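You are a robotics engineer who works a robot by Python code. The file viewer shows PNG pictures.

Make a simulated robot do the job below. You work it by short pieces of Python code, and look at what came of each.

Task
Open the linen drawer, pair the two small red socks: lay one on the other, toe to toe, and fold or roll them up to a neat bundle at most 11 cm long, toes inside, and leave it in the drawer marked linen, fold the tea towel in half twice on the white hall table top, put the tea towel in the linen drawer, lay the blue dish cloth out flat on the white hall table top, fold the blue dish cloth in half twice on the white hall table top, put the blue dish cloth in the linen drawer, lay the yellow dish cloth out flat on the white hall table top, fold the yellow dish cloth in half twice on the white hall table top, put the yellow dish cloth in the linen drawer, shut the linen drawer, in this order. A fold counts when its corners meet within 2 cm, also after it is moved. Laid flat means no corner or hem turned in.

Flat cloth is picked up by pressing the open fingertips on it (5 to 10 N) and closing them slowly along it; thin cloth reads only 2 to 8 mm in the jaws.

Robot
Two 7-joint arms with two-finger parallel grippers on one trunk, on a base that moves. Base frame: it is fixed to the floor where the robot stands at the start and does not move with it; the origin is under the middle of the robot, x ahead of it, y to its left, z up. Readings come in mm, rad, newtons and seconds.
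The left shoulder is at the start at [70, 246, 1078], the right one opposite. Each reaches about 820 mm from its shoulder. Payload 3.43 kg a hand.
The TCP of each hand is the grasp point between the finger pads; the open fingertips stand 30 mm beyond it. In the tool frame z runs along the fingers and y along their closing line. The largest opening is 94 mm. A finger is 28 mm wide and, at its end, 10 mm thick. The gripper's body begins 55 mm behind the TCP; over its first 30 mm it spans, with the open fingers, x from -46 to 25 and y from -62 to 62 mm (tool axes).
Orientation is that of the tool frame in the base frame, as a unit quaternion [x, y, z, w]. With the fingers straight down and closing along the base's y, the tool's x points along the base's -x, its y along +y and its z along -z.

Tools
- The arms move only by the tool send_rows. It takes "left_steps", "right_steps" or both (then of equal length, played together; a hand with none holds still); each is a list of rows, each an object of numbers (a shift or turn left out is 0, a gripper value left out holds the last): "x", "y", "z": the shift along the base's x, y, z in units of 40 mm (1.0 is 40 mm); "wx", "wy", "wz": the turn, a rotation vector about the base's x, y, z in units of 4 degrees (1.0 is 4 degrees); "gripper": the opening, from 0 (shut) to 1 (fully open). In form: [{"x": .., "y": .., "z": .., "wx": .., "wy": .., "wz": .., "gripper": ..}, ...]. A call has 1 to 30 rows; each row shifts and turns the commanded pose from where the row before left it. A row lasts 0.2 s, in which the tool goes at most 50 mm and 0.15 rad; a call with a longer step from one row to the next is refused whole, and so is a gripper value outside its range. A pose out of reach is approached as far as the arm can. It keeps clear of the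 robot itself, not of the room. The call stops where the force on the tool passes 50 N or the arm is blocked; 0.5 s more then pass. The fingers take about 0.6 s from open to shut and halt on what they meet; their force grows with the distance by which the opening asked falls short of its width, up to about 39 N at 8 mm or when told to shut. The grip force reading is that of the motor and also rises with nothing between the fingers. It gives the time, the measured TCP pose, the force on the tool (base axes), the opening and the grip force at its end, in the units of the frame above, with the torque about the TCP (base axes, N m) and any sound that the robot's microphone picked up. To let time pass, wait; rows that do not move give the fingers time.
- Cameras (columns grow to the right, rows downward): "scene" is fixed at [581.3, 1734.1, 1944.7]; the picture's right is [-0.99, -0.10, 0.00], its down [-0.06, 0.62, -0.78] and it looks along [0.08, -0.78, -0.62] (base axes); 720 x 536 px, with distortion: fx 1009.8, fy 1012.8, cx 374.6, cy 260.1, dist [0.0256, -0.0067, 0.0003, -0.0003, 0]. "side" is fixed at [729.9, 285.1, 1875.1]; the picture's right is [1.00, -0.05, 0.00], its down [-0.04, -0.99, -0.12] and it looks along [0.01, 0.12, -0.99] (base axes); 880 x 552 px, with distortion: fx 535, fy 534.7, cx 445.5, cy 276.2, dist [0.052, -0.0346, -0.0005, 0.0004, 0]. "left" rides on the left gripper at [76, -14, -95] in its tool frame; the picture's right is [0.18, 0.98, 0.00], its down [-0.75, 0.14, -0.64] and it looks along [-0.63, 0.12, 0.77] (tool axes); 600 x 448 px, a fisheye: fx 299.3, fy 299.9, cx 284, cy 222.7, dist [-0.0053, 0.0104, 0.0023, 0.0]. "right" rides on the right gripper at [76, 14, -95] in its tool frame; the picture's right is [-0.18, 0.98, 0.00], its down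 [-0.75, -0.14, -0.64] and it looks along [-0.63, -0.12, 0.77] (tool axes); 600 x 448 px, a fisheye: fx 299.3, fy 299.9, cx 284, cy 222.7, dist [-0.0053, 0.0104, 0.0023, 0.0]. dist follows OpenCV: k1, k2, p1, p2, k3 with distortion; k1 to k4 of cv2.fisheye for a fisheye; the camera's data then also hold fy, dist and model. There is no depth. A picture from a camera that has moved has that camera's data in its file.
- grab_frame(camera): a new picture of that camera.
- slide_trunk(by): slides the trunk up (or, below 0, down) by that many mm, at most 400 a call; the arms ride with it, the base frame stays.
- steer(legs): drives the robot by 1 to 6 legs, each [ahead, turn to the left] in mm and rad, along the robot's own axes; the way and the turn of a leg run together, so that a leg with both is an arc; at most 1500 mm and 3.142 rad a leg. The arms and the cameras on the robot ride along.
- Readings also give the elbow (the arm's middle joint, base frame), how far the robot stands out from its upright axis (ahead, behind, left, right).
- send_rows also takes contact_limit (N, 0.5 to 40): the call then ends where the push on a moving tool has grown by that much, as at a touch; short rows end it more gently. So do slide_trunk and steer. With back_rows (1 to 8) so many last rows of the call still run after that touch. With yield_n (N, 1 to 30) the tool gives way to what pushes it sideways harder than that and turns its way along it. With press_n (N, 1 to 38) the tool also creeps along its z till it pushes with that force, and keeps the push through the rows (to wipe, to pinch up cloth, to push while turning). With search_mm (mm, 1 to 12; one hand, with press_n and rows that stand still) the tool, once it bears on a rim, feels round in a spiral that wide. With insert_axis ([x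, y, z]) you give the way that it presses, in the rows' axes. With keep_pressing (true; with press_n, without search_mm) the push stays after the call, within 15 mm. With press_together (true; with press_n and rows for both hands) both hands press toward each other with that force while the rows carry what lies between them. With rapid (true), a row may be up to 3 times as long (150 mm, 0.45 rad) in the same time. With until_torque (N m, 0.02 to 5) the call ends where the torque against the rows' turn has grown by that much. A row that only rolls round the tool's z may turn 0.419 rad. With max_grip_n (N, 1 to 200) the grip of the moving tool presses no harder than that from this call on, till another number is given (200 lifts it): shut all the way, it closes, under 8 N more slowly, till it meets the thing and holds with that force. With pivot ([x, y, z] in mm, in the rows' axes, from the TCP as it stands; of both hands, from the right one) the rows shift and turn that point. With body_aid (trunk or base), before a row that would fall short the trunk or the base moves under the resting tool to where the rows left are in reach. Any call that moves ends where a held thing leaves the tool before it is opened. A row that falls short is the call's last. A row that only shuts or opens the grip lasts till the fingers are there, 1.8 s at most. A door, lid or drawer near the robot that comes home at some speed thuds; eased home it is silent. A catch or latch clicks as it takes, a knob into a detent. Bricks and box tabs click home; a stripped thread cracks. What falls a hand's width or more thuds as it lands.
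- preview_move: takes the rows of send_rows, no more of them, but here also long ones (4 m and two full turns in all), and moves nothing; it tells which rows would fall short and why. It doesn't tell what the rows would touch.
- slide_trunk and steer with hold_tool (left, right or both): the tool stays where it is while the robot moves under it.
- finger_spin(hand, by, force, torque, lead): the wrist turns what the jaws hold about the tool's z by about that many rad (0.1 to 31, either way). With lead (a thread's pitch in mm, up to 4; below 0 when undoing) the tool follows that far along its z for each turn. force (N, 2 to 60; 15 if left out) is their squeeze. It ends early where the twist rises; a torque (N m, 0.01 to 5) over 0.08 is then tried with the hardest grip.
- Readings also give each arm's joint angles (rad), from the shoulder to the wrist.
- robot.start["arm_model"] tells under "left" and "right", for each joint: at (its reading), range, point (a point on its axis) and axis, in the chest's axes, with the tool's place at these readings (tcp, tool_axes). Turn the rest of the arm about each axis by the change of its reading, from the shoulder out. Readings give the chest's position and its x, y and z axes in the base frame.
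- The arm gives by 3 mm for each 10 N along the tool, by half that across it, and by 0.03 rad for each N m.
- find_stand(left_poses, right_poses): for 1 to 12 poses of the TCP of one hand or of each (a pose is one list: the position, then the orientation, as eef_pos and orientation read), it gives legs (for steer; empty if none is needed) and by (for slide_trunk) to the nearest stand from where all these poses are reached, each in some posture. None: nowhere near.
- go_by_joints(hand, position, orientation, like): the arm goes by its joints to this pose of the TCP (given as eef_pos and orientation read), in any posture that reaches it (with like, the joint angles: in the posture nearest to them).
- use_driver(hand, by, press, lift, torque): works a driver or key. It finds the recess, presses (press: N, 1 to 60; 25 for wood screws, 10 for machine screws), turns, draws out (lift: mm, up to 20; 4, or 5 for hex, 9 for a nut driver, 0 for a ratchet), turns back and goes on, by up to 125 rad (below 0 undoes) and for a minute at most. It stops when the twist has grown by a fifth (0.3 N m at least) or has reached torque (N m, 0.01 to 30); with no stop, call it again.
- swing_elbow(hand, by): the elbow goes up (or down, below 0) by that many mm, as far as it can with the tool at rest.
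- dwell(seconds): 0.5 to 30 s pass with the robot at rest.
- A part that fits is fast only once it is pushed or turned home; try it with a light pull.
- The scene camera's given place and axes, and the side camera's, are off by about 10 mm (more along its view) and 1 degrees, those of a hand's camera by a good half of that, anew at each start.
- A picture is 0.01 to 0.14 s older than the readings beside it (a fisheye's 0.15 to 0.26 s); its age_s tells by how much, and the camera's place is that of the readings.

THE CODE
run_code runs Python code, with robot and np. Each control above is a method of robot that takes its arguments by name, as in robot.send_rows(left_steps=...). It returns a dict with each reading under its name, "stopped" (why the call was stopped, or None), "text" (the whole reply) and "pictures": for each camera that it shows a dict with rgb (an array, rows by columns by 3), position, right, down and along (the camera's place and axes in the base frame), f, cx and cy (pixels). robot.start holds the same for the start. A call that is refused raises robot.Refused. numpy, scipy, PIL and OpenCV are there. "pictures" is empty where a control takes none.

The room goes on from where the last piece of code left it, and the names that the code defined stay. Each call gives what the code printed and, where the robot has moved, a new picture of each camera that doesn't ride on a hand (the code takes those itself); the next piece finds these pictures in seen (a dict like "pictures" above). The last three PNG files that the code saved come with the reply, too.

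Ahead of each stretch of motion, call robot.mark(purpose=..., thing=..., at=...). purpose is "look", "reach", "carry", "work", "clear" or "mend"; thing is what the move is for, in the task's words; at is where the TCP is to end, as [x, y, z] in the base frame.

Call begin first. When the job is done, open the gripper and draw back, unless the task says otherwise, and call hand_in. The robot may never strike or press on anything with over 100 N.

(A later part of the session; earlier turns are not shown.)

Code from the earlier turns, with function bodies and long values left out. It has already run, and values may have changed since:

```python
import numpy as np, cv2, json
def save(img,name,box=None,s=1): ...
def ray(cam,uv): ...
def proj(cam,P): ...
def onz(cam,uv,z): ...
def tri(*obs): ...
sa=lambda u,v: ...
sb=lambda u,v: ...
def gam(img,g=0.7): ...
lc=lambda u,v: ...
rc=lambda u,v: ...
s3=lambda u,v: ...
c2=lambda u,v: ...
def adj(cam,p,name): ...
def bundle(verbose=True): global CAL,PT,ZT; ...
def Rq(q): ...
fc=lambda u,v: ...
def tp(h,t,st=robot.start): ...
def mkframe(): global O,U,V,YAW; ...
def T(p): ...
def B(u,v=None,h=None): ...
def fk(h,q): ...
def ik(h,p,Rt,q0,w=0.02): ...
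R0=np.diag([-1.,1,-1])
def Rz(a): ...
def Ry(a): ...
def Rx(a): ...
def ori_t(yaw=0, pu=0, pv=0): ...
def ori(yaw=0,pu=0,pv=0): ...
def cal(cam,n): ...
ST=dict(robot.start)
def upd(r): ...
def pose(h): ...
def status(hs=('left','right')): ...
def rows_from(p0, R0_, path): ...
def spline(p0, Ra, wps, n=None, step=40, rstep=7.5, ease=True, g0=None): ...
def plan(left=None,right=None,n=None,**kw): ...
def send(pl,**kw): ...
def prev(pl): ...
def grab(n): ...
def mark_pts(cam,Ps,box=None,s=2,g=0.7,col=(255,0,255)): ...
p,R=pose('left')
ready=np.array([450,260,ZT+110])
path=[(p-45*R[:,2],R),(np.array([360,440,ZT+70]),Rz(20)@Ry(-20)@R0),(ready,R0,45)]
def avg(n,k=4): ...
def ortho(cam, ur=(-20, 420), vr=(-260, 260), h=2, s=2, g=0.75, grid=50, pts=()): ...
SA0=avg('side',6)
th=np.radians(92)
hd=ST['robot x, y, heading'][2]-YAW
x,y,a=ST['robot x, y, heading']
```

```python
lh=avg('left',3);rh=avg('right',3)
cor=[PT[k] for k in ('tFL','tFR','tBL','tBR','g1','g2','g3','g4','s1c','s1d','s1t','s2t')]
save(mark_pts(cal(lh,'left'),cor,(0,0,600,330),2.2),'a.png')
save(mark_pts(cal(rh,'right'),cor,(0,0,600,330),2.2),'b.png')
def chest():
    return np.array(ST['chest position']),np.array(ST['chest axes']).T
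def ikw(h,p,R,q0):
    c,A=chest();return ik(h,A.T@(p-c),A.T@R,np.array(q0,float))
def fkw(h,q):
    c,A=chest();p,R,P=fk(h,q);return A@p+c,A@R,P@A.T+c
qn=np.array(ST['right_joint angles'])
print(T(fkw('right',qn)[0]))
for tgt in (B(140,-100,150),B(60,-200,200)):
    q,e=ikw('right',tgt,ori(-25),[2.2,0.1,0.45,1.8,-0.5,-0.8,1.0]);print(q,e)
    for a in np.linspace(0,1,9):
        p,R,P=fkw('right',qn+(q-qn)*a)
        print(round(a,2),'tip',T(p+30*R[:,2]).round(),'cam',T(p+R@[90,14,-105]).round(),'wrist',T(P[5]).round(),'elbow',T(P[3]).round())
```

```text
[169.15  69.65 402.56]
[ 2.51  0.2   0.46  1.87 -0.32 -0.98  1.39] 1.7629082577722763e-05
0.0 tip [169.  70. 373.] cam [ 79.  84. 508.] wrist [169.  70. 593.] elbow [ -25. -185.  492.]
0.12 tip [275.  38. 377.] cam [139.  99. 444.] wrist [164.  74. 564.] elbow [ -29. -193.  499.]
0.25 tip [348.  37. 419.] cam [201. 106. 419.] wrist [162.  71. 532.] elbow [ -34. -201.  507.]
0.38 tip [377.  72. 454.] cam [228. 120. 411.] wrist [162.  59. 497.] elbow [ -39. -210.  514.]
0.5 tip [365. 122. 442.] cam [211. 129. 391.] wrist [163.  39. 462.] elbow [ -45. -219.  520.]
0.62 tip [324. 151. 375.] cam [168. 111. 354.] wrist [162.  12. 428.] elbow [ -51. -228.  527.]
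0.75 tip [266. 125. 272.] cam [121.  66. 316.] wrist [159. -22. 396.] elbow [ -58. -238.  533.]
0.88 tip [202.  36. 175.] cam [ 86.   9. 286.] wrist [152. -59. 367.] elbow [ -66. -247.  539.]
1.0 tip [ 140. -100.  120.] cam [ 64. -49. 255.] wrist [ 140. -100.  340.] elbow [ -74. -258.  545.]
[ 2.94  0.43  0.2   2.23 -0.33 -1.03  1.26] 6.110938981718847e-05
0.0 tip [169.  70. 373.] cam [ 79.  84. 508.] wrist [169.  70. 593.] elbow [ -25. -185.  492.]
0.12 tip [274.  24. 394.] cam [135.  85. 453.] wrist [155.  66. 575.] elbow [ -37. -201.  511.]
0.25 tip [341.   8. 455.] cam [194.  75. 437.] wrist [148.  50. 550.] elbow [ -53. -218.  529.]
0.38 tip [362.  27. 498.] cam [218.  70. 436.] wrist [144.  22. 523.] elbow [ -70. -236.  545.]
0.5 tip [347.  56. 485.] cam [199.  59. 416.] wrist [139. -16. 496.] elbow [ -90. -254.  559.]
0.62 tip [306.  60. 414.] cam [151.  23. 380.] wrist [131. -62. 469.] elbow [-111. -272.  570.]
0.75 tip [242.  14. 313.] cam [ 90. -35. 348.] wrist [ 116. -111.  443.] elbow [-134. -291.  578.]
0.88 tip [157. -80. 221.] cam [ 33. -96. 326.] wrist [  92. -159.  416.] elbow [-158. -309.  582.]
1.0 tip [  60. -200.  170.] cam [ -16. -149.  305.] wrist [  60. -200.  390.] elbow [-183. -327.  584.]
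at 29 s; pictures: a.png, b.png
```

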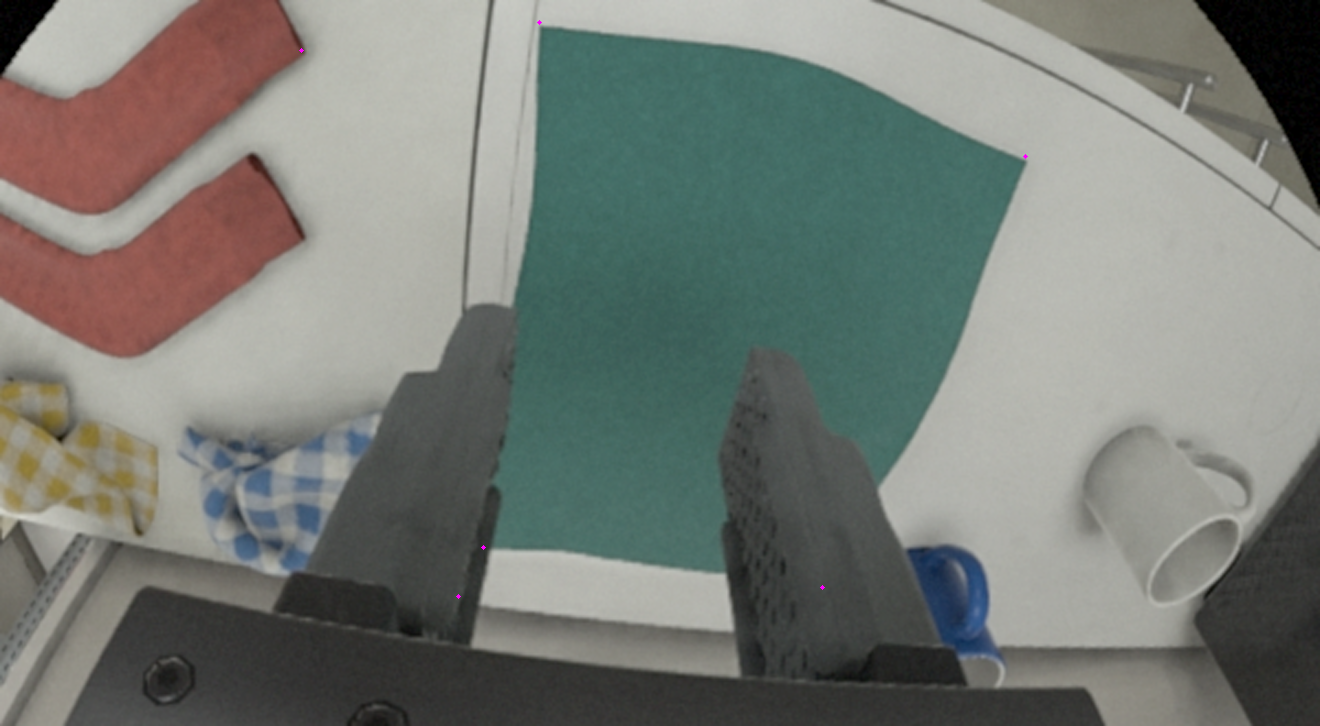

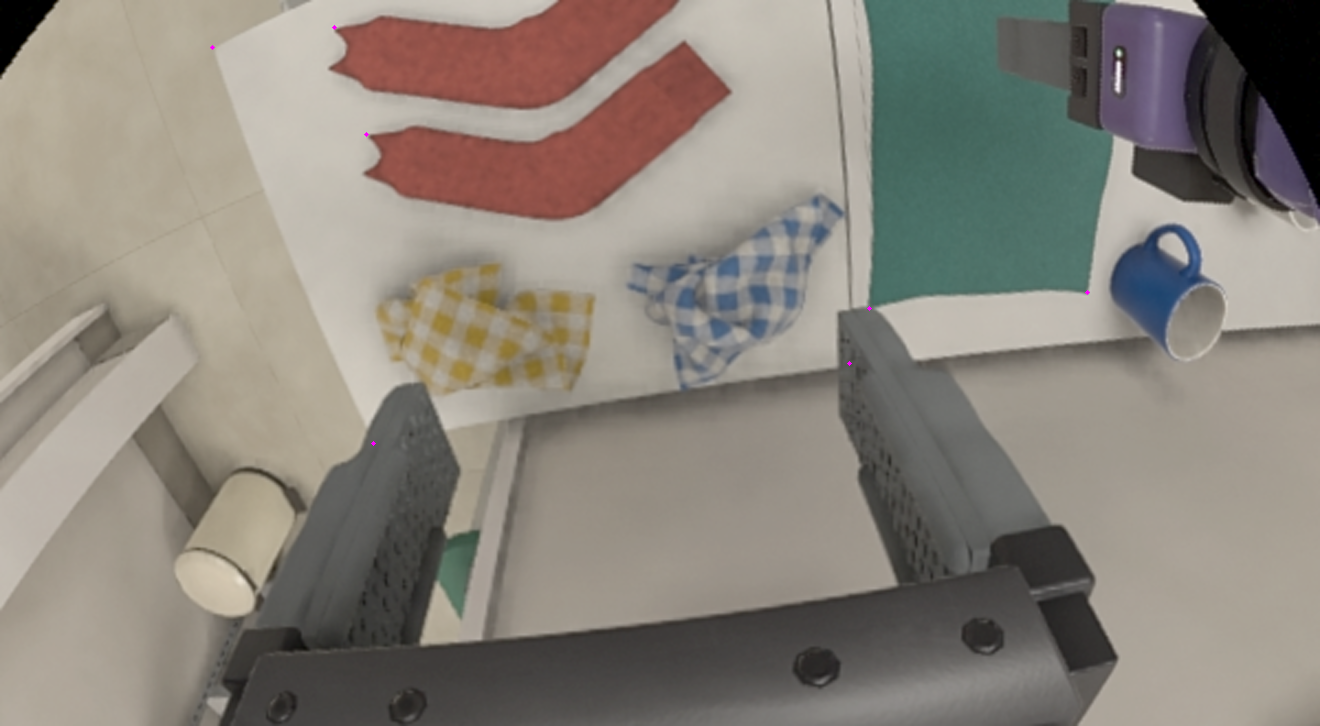

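```python
def tipw(u,v,h,yaw=0,pu=0,pv=0,g=None):
    R=ori(yaw,pu,pv);p=B(u,v,h)-30*R[:,2]
    return (p,R,g) if g is not None else (p,R)
GL=np.array([149,97]);GR=np.array([153,-84])
pl=plan(left=[tipw(145,125,70,25,g=50),tipw(*GL,20,28)],right=[tipw(150,-75,150,-15,g=50),tipw(*GR,20,-22)],step=45)
prev(pl)
```

```text
11 rows: every row is in reach
at 29 s; pictures: scene, side
```

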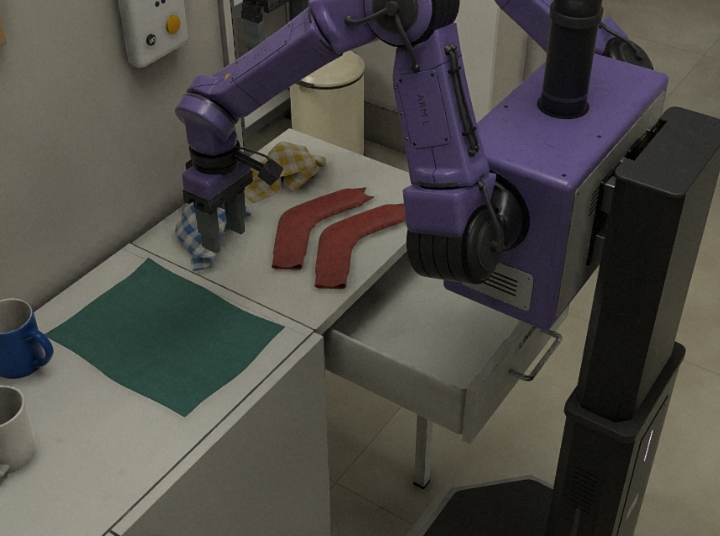

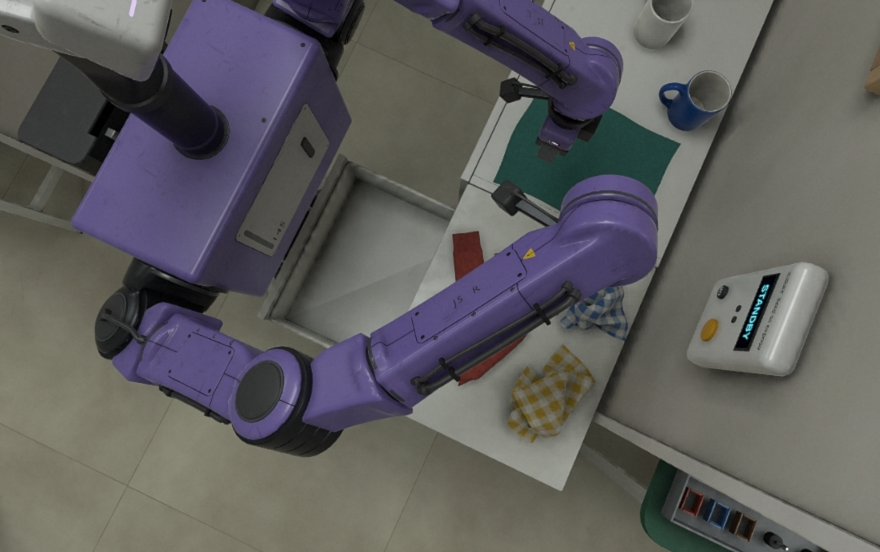

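```python
GL=np.array([150,95]);GR=np.array([155,-80])
robot.mark(purpose='reach',thing='far red sock',at=B(*GL,36).tolist())
send(plan(left=[tipw(145,125,70,25,g=50),tipw(*GL,20,28)],right=[tipw(150,-75,150,-15,g=50),tipw(*GR,20,-22)],step=45))
status()
def hands(name='a.png',box=(60,0,540,320),s=1.6,pts=(),hs=('left','right')):
    global HC
    HC={h:cal(grab(h),h) for h in hs}
    save(np.hstack([mark_pts(HC[h],pts,box,s) for h in hs]),name)
hands(pts=cor+[B(*GL,7),B(*GR,7)])
```

```text
left tcp [149.8  94.6  50.4] tip [149.8  94.6  20.4] z [ 0. -0. -1.] x [-0.88 -0.47  0.  ] F [-0.1 -0.5  0. ] w 49.7 g 0.1 q [ 2.31 -0.23  0.34  1.68  0.01 -0.72  1.22]
right tcp [154.2 -79.5  50.2] tip [154.1 -79.6  20.2] z [-0. -0. -1.] x [-0.93  0.38  0.  ] F [-0.   0.1  0.4] w 50.4 g 0.0 q [ 1.52  0.64  1.39  1.74  1.    1.64 -2.13]
t 31.6 stopped None chest [-335.   34.  329.]
at 32 s; pictures: scene, side, a.png
```

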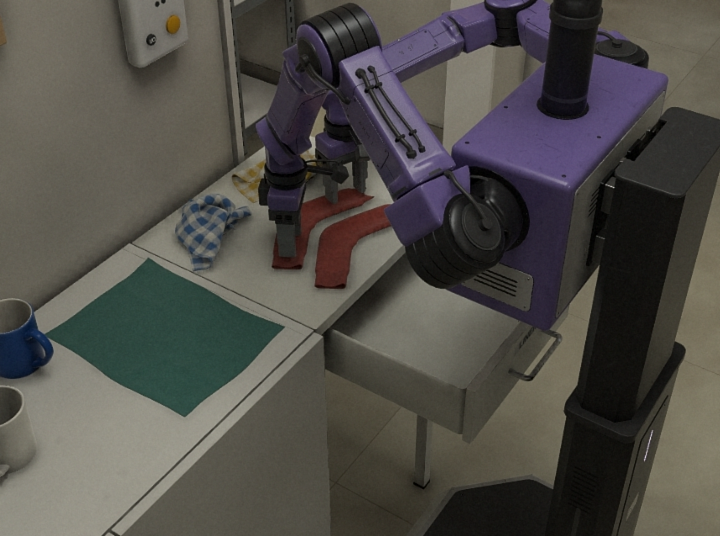

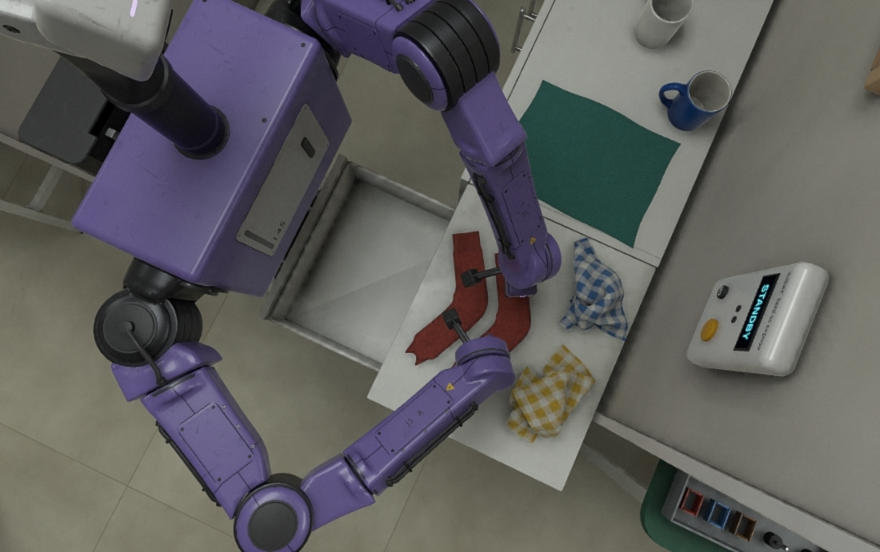

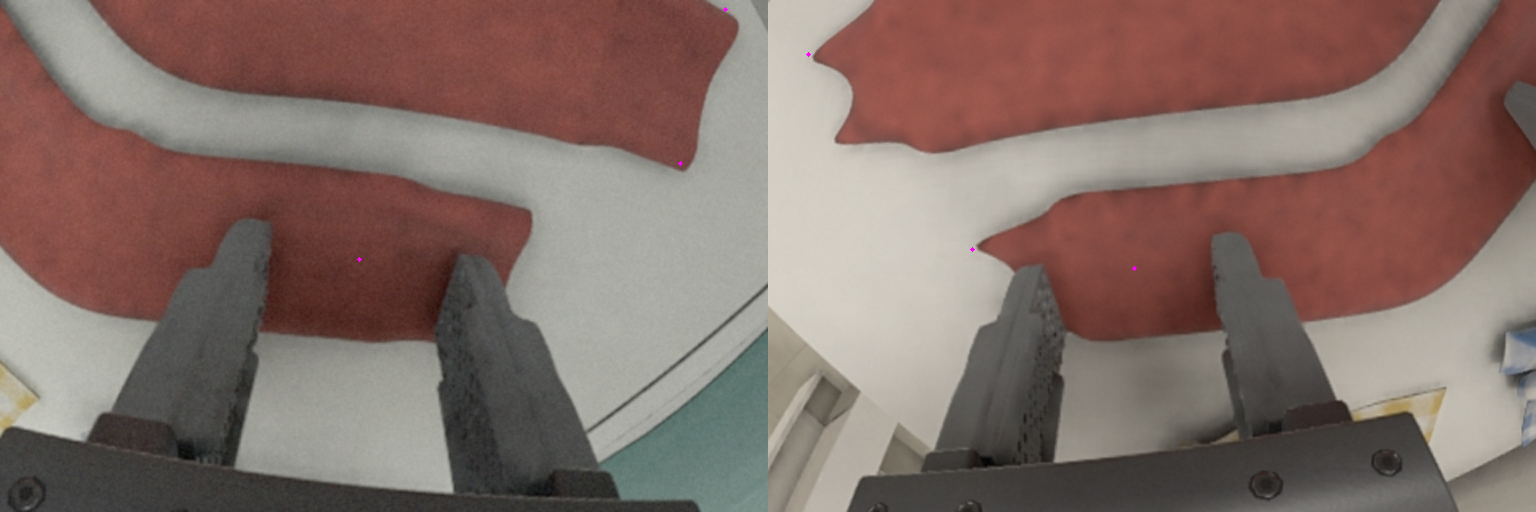

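```python
def press(hs,n=5,N=7,**kw):
    return send({h+'_steps':[{} for _ in range(n)] for h in hs},press_n=N,**kw)
def closeslow(hs,w0,N=7,stepw=7,**kw):
    ws=list(np.arange(w0-stepw,9,-stepw))+[0,0]
    return send({h+'_steps':[{'gripper':float(w/94)} for w in ws] for h in hs},press_n=N,**kw)
send({h+'_steps':[{'z':-8/40}] for h in ('left','right')})
press(['left','right'],5);status()
```

```text
left tcp [149.7  95.6  35.5] tip [149.8  95.6   5.5] z [ 0.  0. -1.] x [-0.88 -0.47 -0.  ] F [ 0.4 -0.1  8.8] w 49.7 g 0.0 q [ 2.26 -0.25  0.33  1.66 -0.   -0.69  1.21]
right tcp [154.5 -79.9  34.9] tip [154.7 -80.    4.9] z [ 0. -0. -1.] x [-0.93  0.37 -0.  ] F [ 0.9 -0.5  7.1] w 50.4 g 0.1 q [ 1.49  0.63  1.38  1.72  0.98  1.6  -2.12]
t 33.8 stopped None chest [-336.   34.  329.]
at 34 s; pictures: scene, side
```

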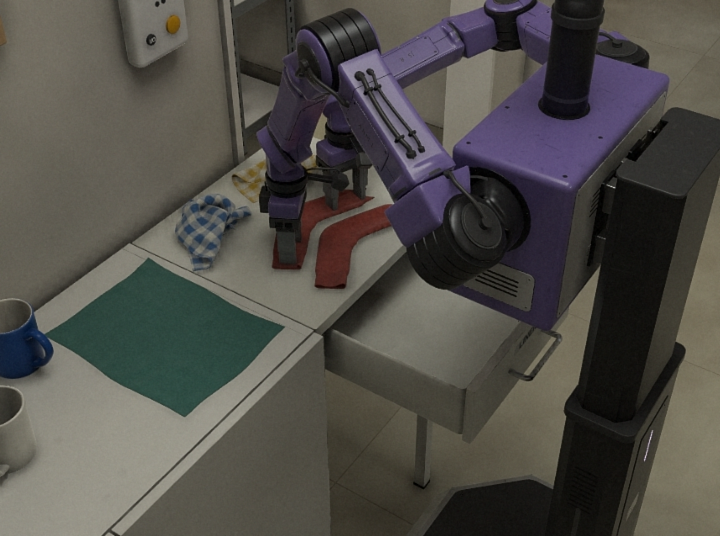

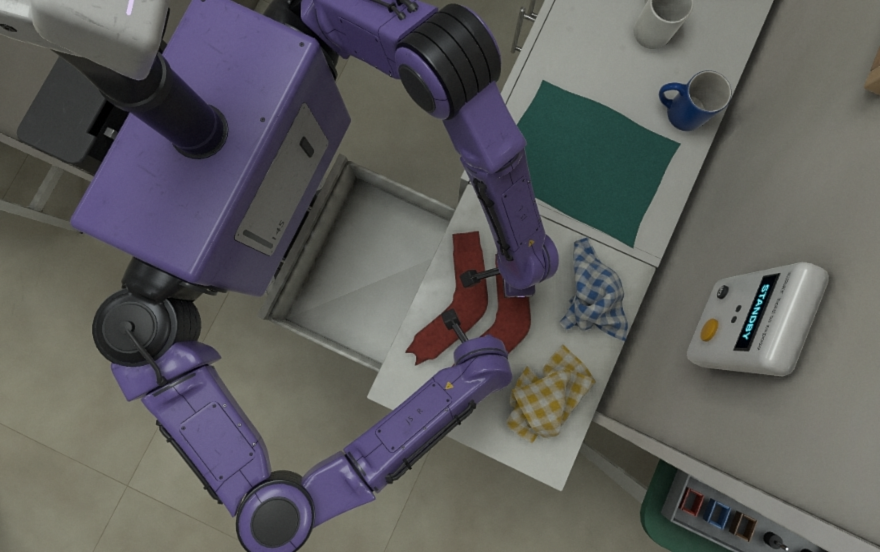

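```python
def pinch(spec,w0,N=7,stepw=7,wend=8):
    # spec: hand -> direction (u,v) in which the hand drifts by half the closing (or None)
    ws=list(np.arange(w0-stepw,11,-stepw))+[0,0]
    pl={}
    for h,d in spec.items():
        rows=[];w=w0
        for x in ws:
            s=(w-max(x,wend))/2;w=max(x,wend)
            r={'gripper':float(x/94)}
            if d is not None:
                D=(d[0]*U+d[1]*V)*s/40;r.update(x=float(D[0]),y=float(D[1]))
            rows.append(r)
        pl[h+'_steps']=rows
    return send(pl,press_n=N)
aL=np.array([np.sin(np.radians(28)),-np.cos(np.radians(28))]);aR=np.array([np.sin(np.radians(22)),np.cos(np.radians(22))])
pinch({'left':aL,'right':aR},50);status();hands(pts=cor)
```

```text
left tcp [158.3  76.7  35.7] tip [158.5  76.7   5.7] z [ 0.01  0.   -1.  ] x [-0.88 -0.47 -0.01] F [-1.5  2.   5.9] w 5.0 g 6.0 q [ 2.24 -0.28  0.34  1.58  0.02 -0.73  1.24]
right tcp [161.6 -60.3  34.8] tip [161.8 -60.3   4.8] z [ 0.01 -0.   -1.  ] x [-0.93  0.37 -0.01] F [-1.2 -3.1  8.1] w 3.6 g 38.9 q [ 1.49  0.56  1.38  1.67  0.99  1.6  -2.11]
t 39.4 stopped None chest [-337.   34.  329.]
at 39 s; pictures: scene, side, a.png
```

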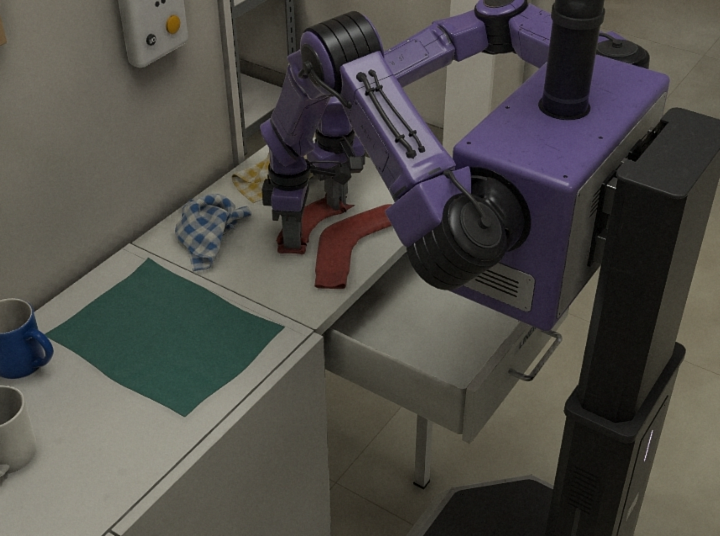

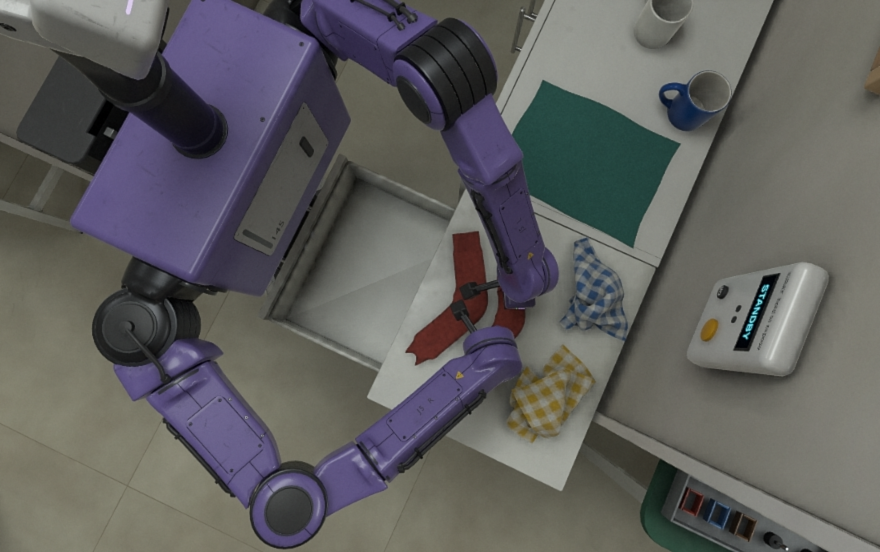

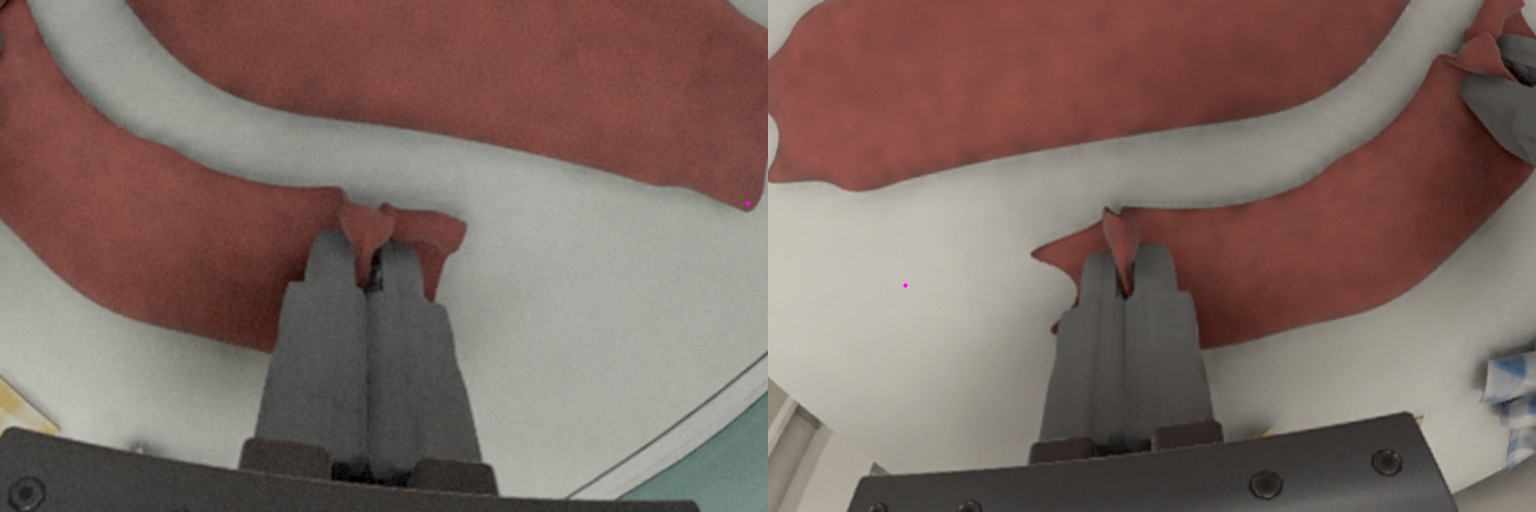

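```python
def rel(h,*ds):
    p,R=pose(h);return [(p+d[0]*U+d[1]*V+np.array([0,0,d[2]]),R) for d in ds]
robot.mark(purpose='carry',thing='far red sock',at=(pose('left')[0]-90*U+[0,0,8]).tolist())
ds=[(-8,0,28),(-50,0,38),(-82,0,26)]
pl=plan(left=rel('left',*ds),right=rel('right',*ds),step=16)
for k in pl: pl[k][0]['gripper']=0.0
prev(pl);send(pl);status();hands(pts=cor)
save(mark_pts(cal(grab('scene'),'scene'),[],(200,140,460,320),4),'b.png')
```

```text
8 rows: every row is in reach
left tcp [77.2 77.2 58.2] tip [77.3 77.2 28.2] z [ 0.  0. -1.] x [-0.88 -0.47 -0.  ] F [ 0.7  0.5 -0.7] w 5.0 g 6.2 q [ 2.46 -0.27  0.46  1.93 -0.04 -0.58  1.33]
right tcp [ 80.5 -59.5  57.2] tip [ 80.6 -59.5  27.2] z [ 0.01  0.   -1.  ] x [-0.93  0.38 -0.01] F [-0.3 -0.1  0.5] w 3.6 g 39.0 q [ 1.54  0.68  1.36  2.02  0.95  1.65 -1.9 ]
t 41.5 stopped None chest [-335.   34.  330.]
at 42 s; pictures: scene, side, a.png, b.png
```

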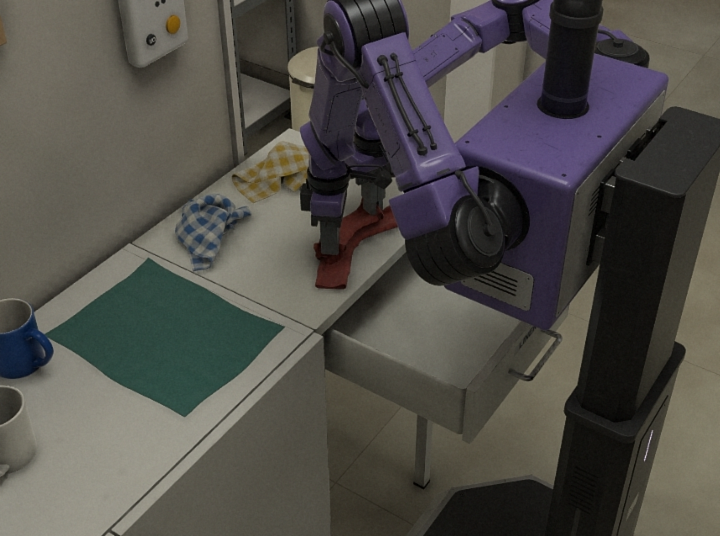

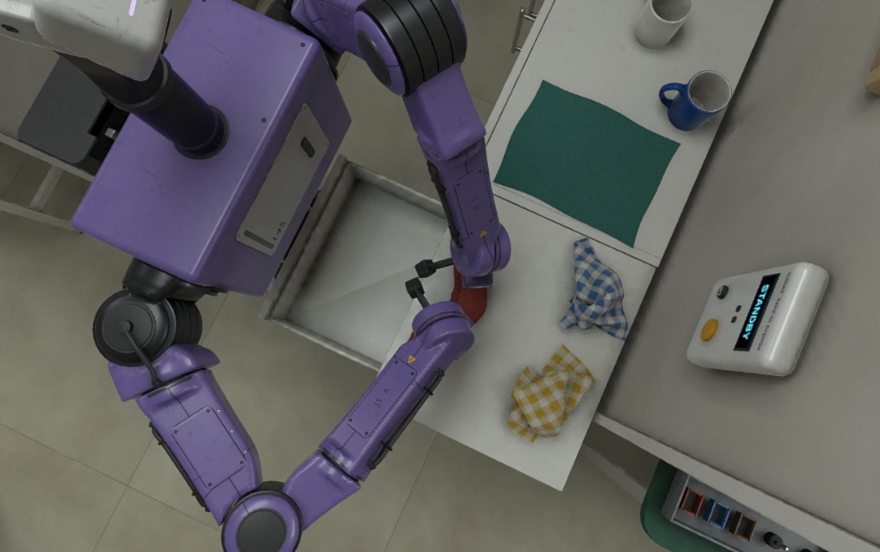

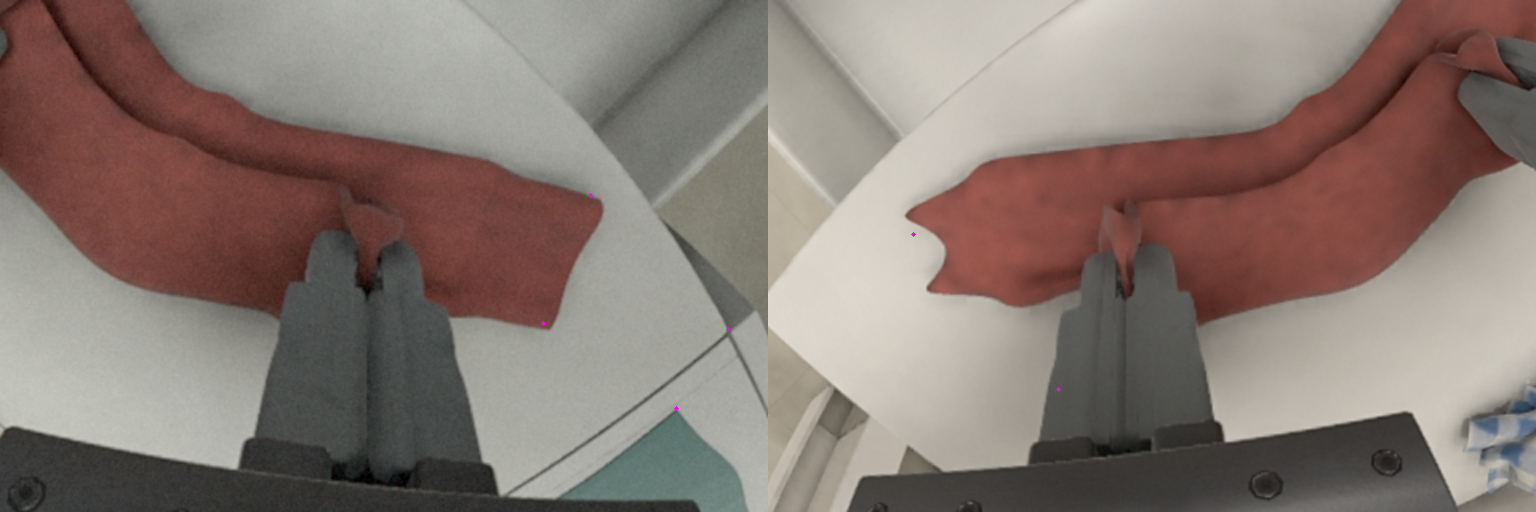

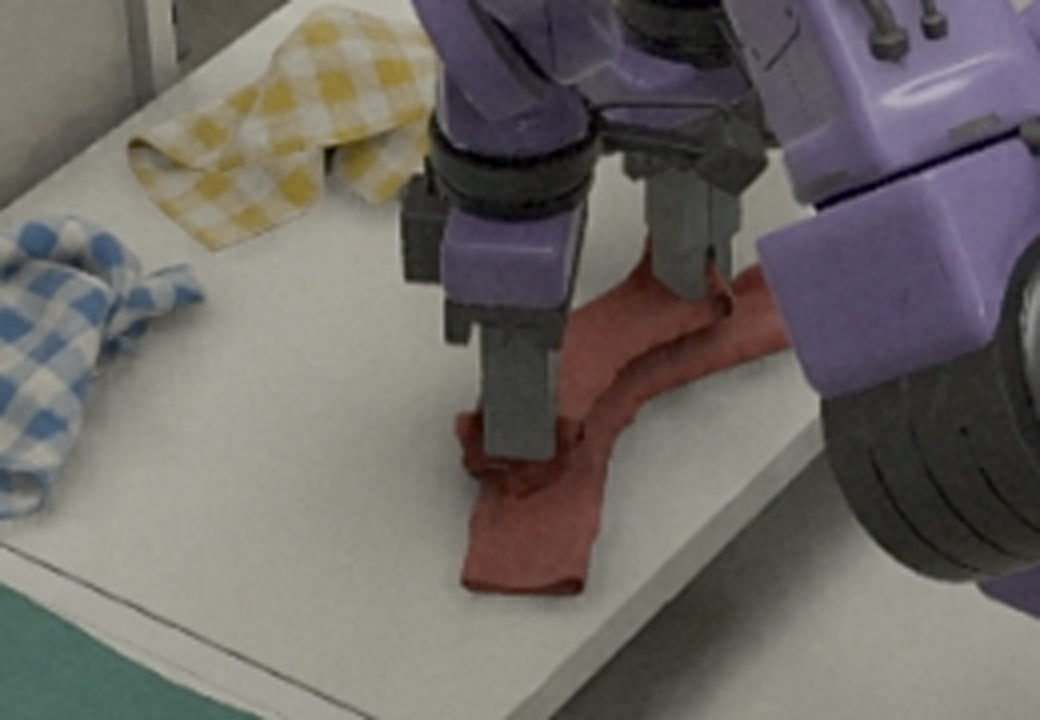

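```python
send(plan(left=[tipw(68,77,13,28)],right=[tipw(69,-60,13,-22)],step=10));status()
def unpinch(spec,w1,w0=5,stepw=9,dz=0):
    ws=list(np.linspace(w0,w1,max(2,int(round((w1-w0)/stepw))+1))[1:]);pl={}
    for h,d in spec.items():
        rows=[];w=w0
        for x in ws:
            r={'gripper':float(x/94),'z':dz/40/len(ws)}
            if d is not None:
                D=(d[0]*U+d[1]*V)*(x-w)/2/40;r.update(x=float(D[0]),y=float(D[1]))
            w=x;rows.append(r)
        pl[h+'_steps']=rows
    return send(pl)
robot.mark(purpose='clear',thing='far red sock',at=B(60,95,43).tolist())
unpinch({'left':-aL,'right':-aR},50);status();hands(pts=cor)
save(mark_pts(cal(grab('scene'),'scene'),[],(200,140,460,320),4),'b.png')
```

```text
left tcp [67.4 76.2 43.3] tip [67.5 76.2 13.3] z [ 0. -0. -1.] x [-0.89 -0.46 -0.  ] F [-0.1 -0.4  0.4] w 5.0 g 6.1 q [ 2.43 -0.28  0.46  1.95 -0.12 -0.52  1.37]
right tcp [ 69.3 -60.5  43.6] tip [ 69.1 -60.5  13.6] z [-0.01 -0.   -1.  ] x [-0.93  0.38  0.01] F [0.1 0.2 0.3] w 3.6 g 38.9 q [ 1.49  0.69  1.36  2.04  0.91  1.64 -1.88]
t 42.6 stopped None chest [-335.   34.  330.]
left tcp [57.4 96.3 42.6] tip [57.3 96.2 12.6] z [-0.   -0.01 -1.  ] x [-0.89 -0.46  0.01] F [-0.3 -1.   0.2] w 50.0 g 0.0 q [ 2.44 -0.23  0.45  2.02 -0.17 -0.48  1.35]
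right tcp [ 60.8 -81.6  43.1] tip [ 60.7 -81.5  13.1] z [-0.  0. -1.] x [-0.93  0.38  0.  ] F [ 0.3  1.  -0.2] w 49.7 g 0.0 q [ 1.5   0.78  1.35  2.1   0.91  1.62 -1.9 ]
t 44.3 stopped None chest [-335.   34.  330.]
at 44 s; pictures: scene, side, a.png, b.png
```

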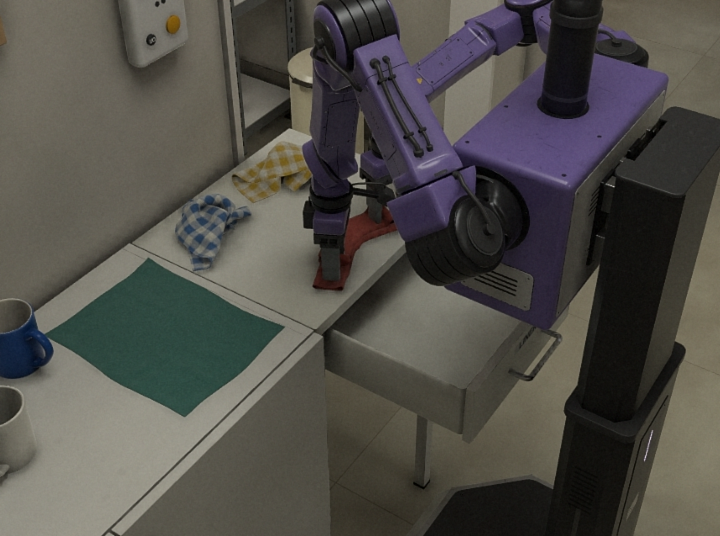

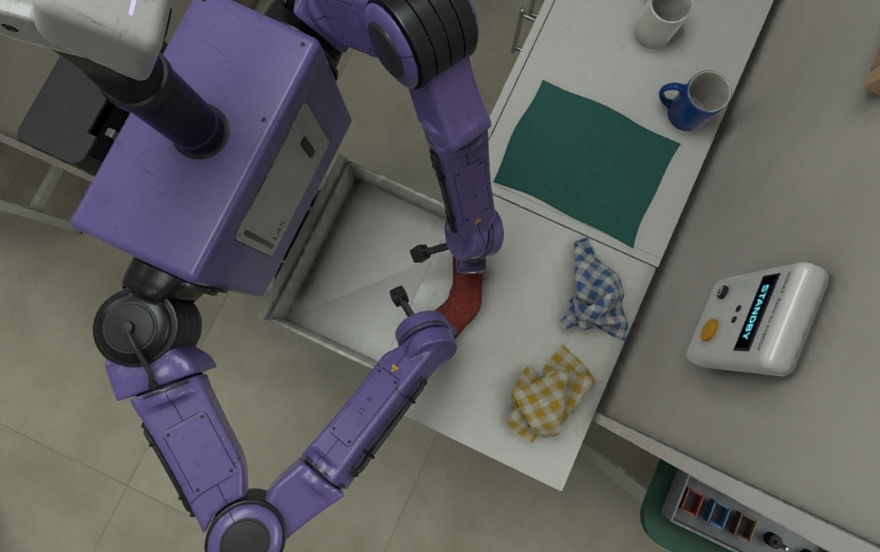

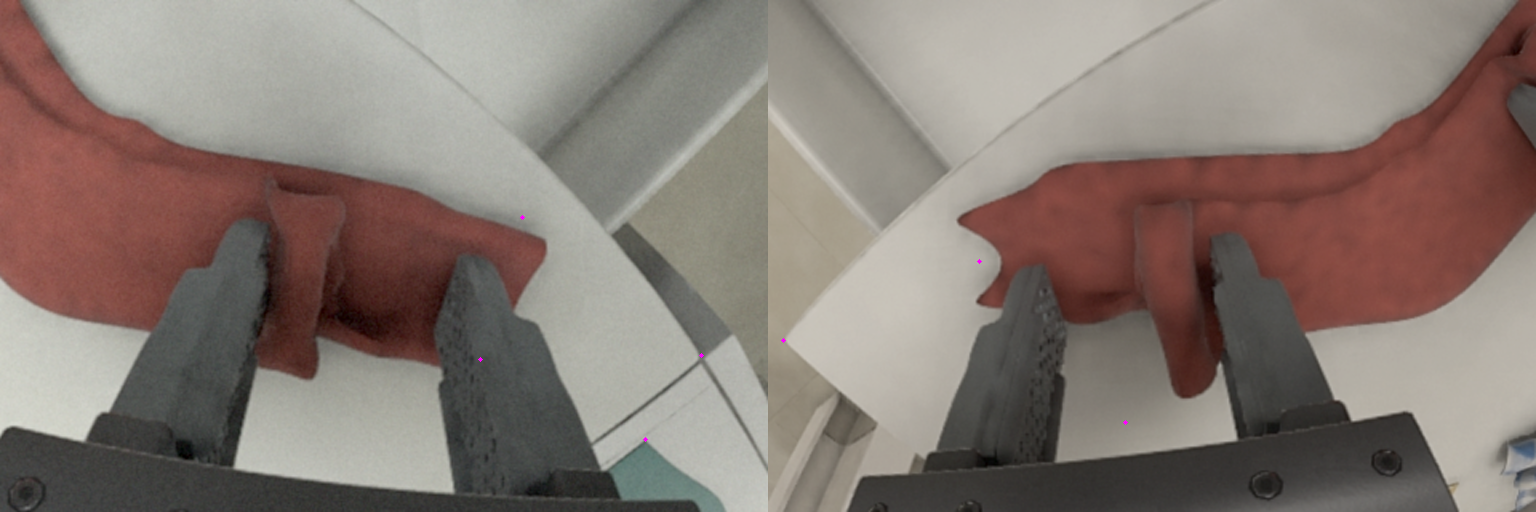

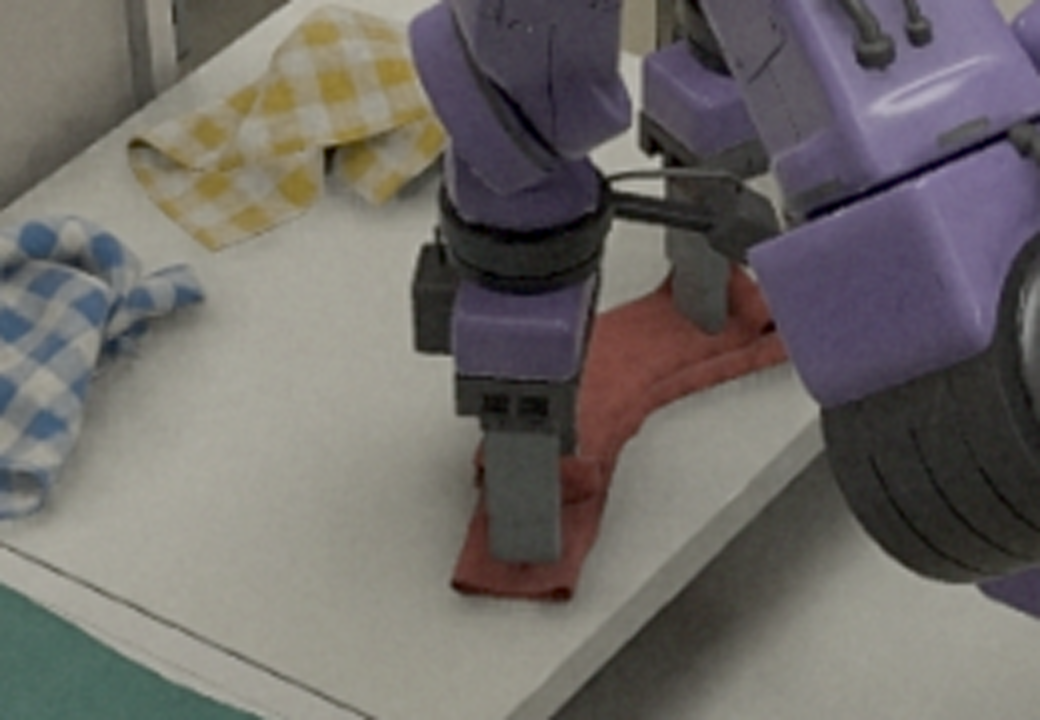

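```python
lh=cal(avg('left',6),'left');rh=cal(avg('right',6),'right')
def enh(cam,box,s,ch=None):
    im=cam['rgb'][box[1]:box[3],box[0]:box[2]].astype(float)
    im=cv2.resize(im,None,fx=s,fy=s,interpolation=cv2.INTER_CUBIC)
    g=im[...,0] if ch is None else im.mean(2)
    g=cv2.createCLAHE(4,(4,4)).apply(np.clip(g*1.3,0,255).astype(np.uint8))
    return np.dstack([g]*3)
save(np.vstack([enh(lh,(170,80,420,260),4),enh(rh,(160,80,410,260),4)]),'a.png')
sc=cal(avg('scene',6),'scene')
save(enh(sc,(290,180,420,310),8),'b.png')
```

```text
at 44 s; pictures: a.png, b.png
```

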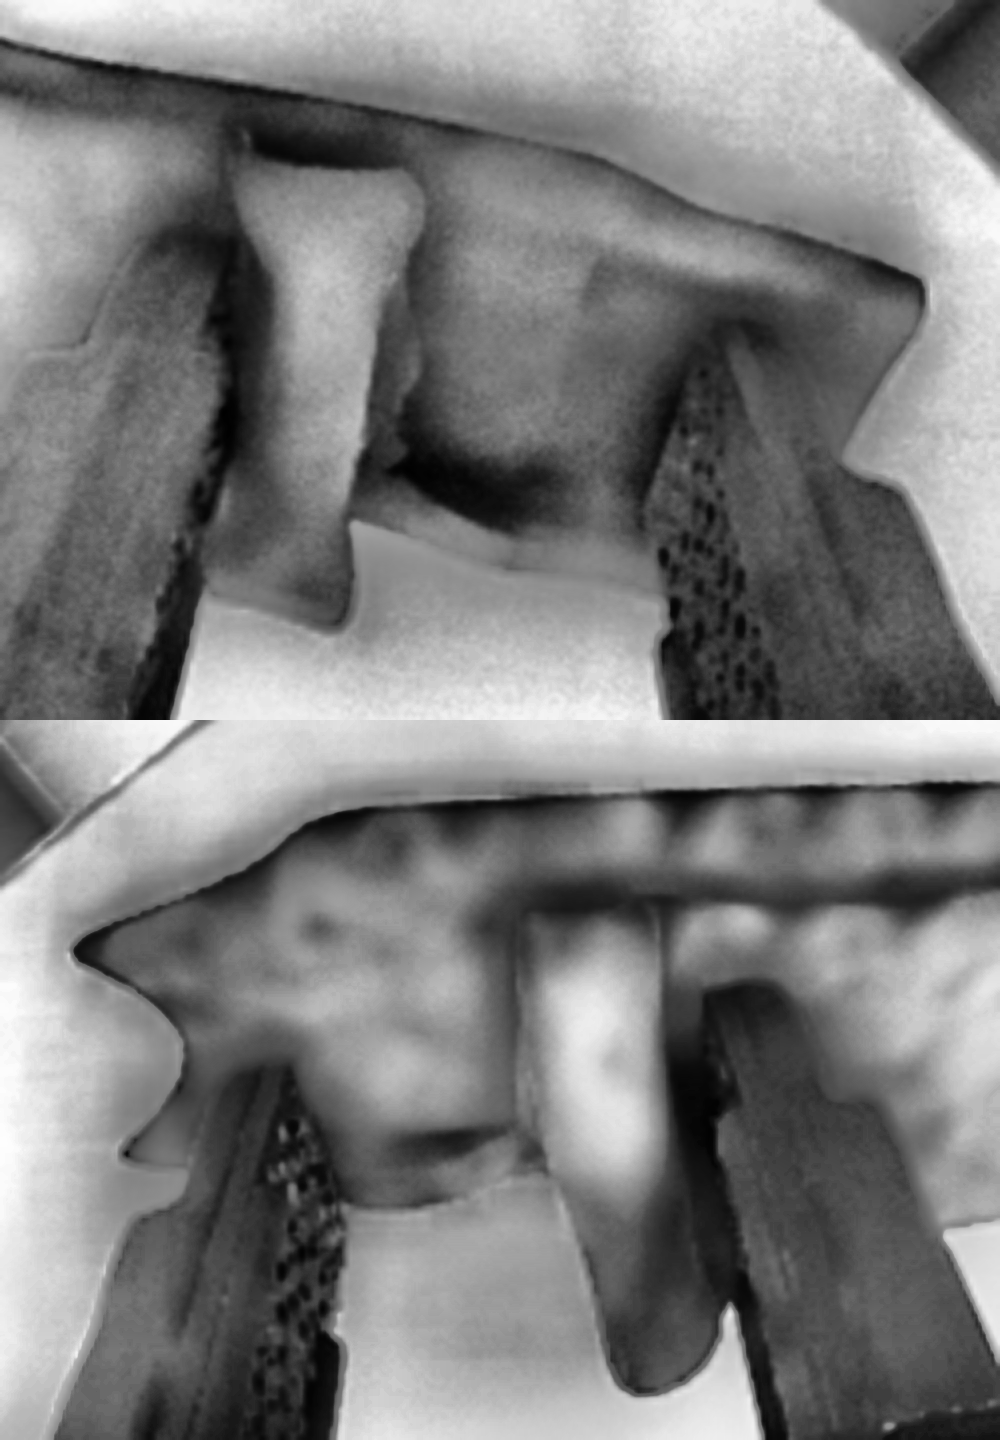

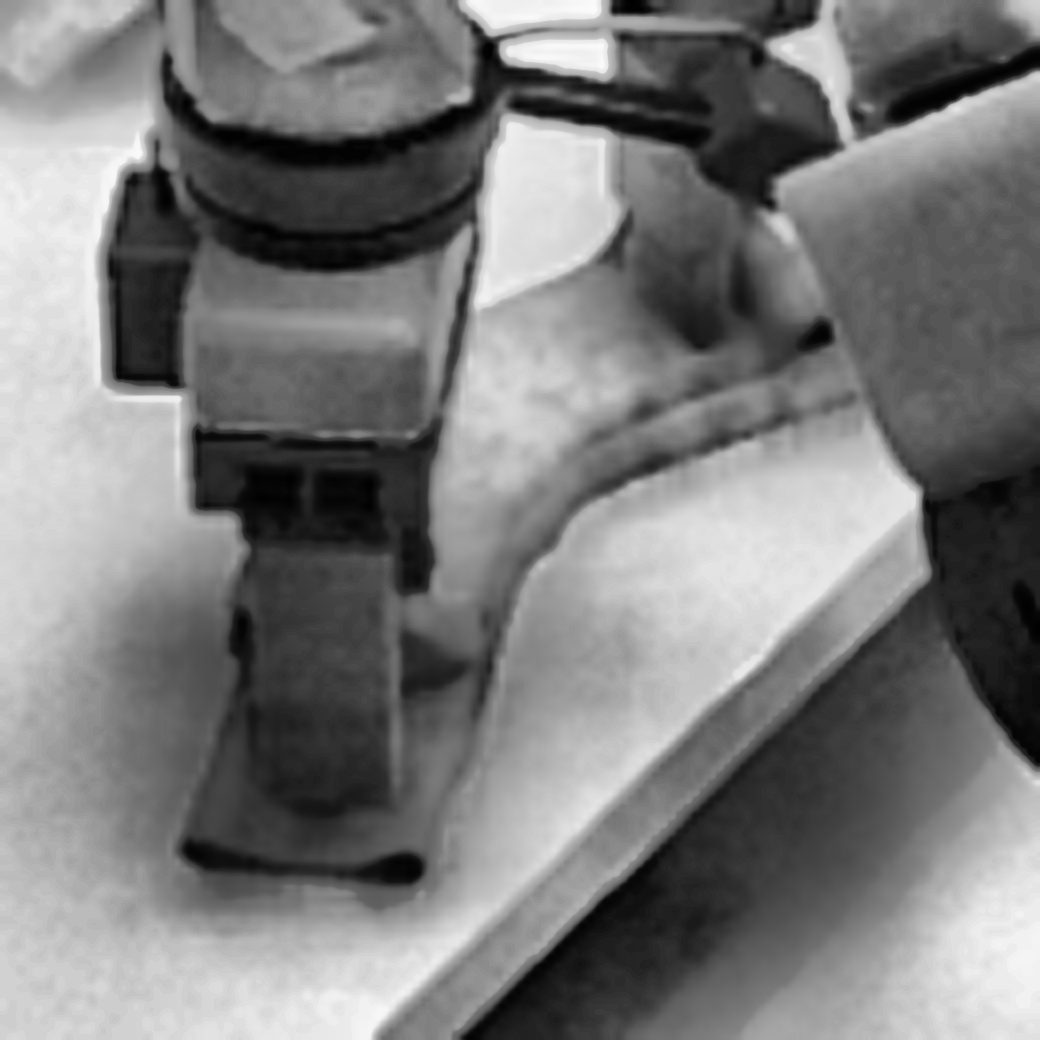

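```python
er=lambda u,v:(160+(u+.5)/4-.5,80+(v-720+.5)/4-.5)
el=lambda u,v:(170+(u+.5)/4-.5,80+(v+.5)/4-.5)
for h in (10,15,20,25,30,35,40):
    a=T(onz(rh,[er(595,912),er(660,1390)],ZT+h));b=T(onz(lh,[el(335,170),el(290,618)],ZT+h))
    print(h,a[:,:2].round().tolist(),round(np.linalg.norm(a[0]-a[1])),b[:,:2].round().tolist(),round(np.linalg.norm(b[0]-b[1])))
print('lower toe',T(onz(rh,[er(73,950),er(122,1157),er(185,1050)],ZT+4)),'cuff',T(onz(lh,[el(925,290)],ZT+6)))
save(np.hstack([ortho(lh,(-10,170),(-20,170),h=10,s=3.5),ortho(rh,(-10,170),(-160,30),h=10,s=3.5)]),'a.png')
```

```text
10 [[44.0, -60.0], [115.0, -90.0]] 78 [[46.0, 72.0], [100.0, 101.0]] 62
15 [[42.0, -59.0], [111.0, -88.0]] 75 [[44.0, 71.0], [96.0, 99.0]] 59
20 [[40.0, -58.0], [106.0, -86.0]] 72 [[42.0, 70.0], [92.0, 97.0]] 56
25 [[38.0, -57.0], [101.0, -84.0]] 69 [[40.0, 70.0], [88.0, 96.0]] 54
30 [[36.0, -57.0], [97.0, -82.0]] 66 [[39.0, 69.0], [83.0, 94.0]] 51
35 [[34.0, -56.0], [92.0, -80.0]] 63 [[37.0, 68.0], [79.0, 92.0]] 48
40 [[32.0, -55.0], [87.0, -78.0]] 60 [[35.0, 68.0], [75.0, 90.0]] 46
lower toe [[  12.98 -117.29    4.  ]
 [  40.36 -133.56    4.  ]
 [  32.81 -114.67    4.  ]] cuff [ 15.95 132.75   6.  ]
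at 44 s; pictures: a.png
```

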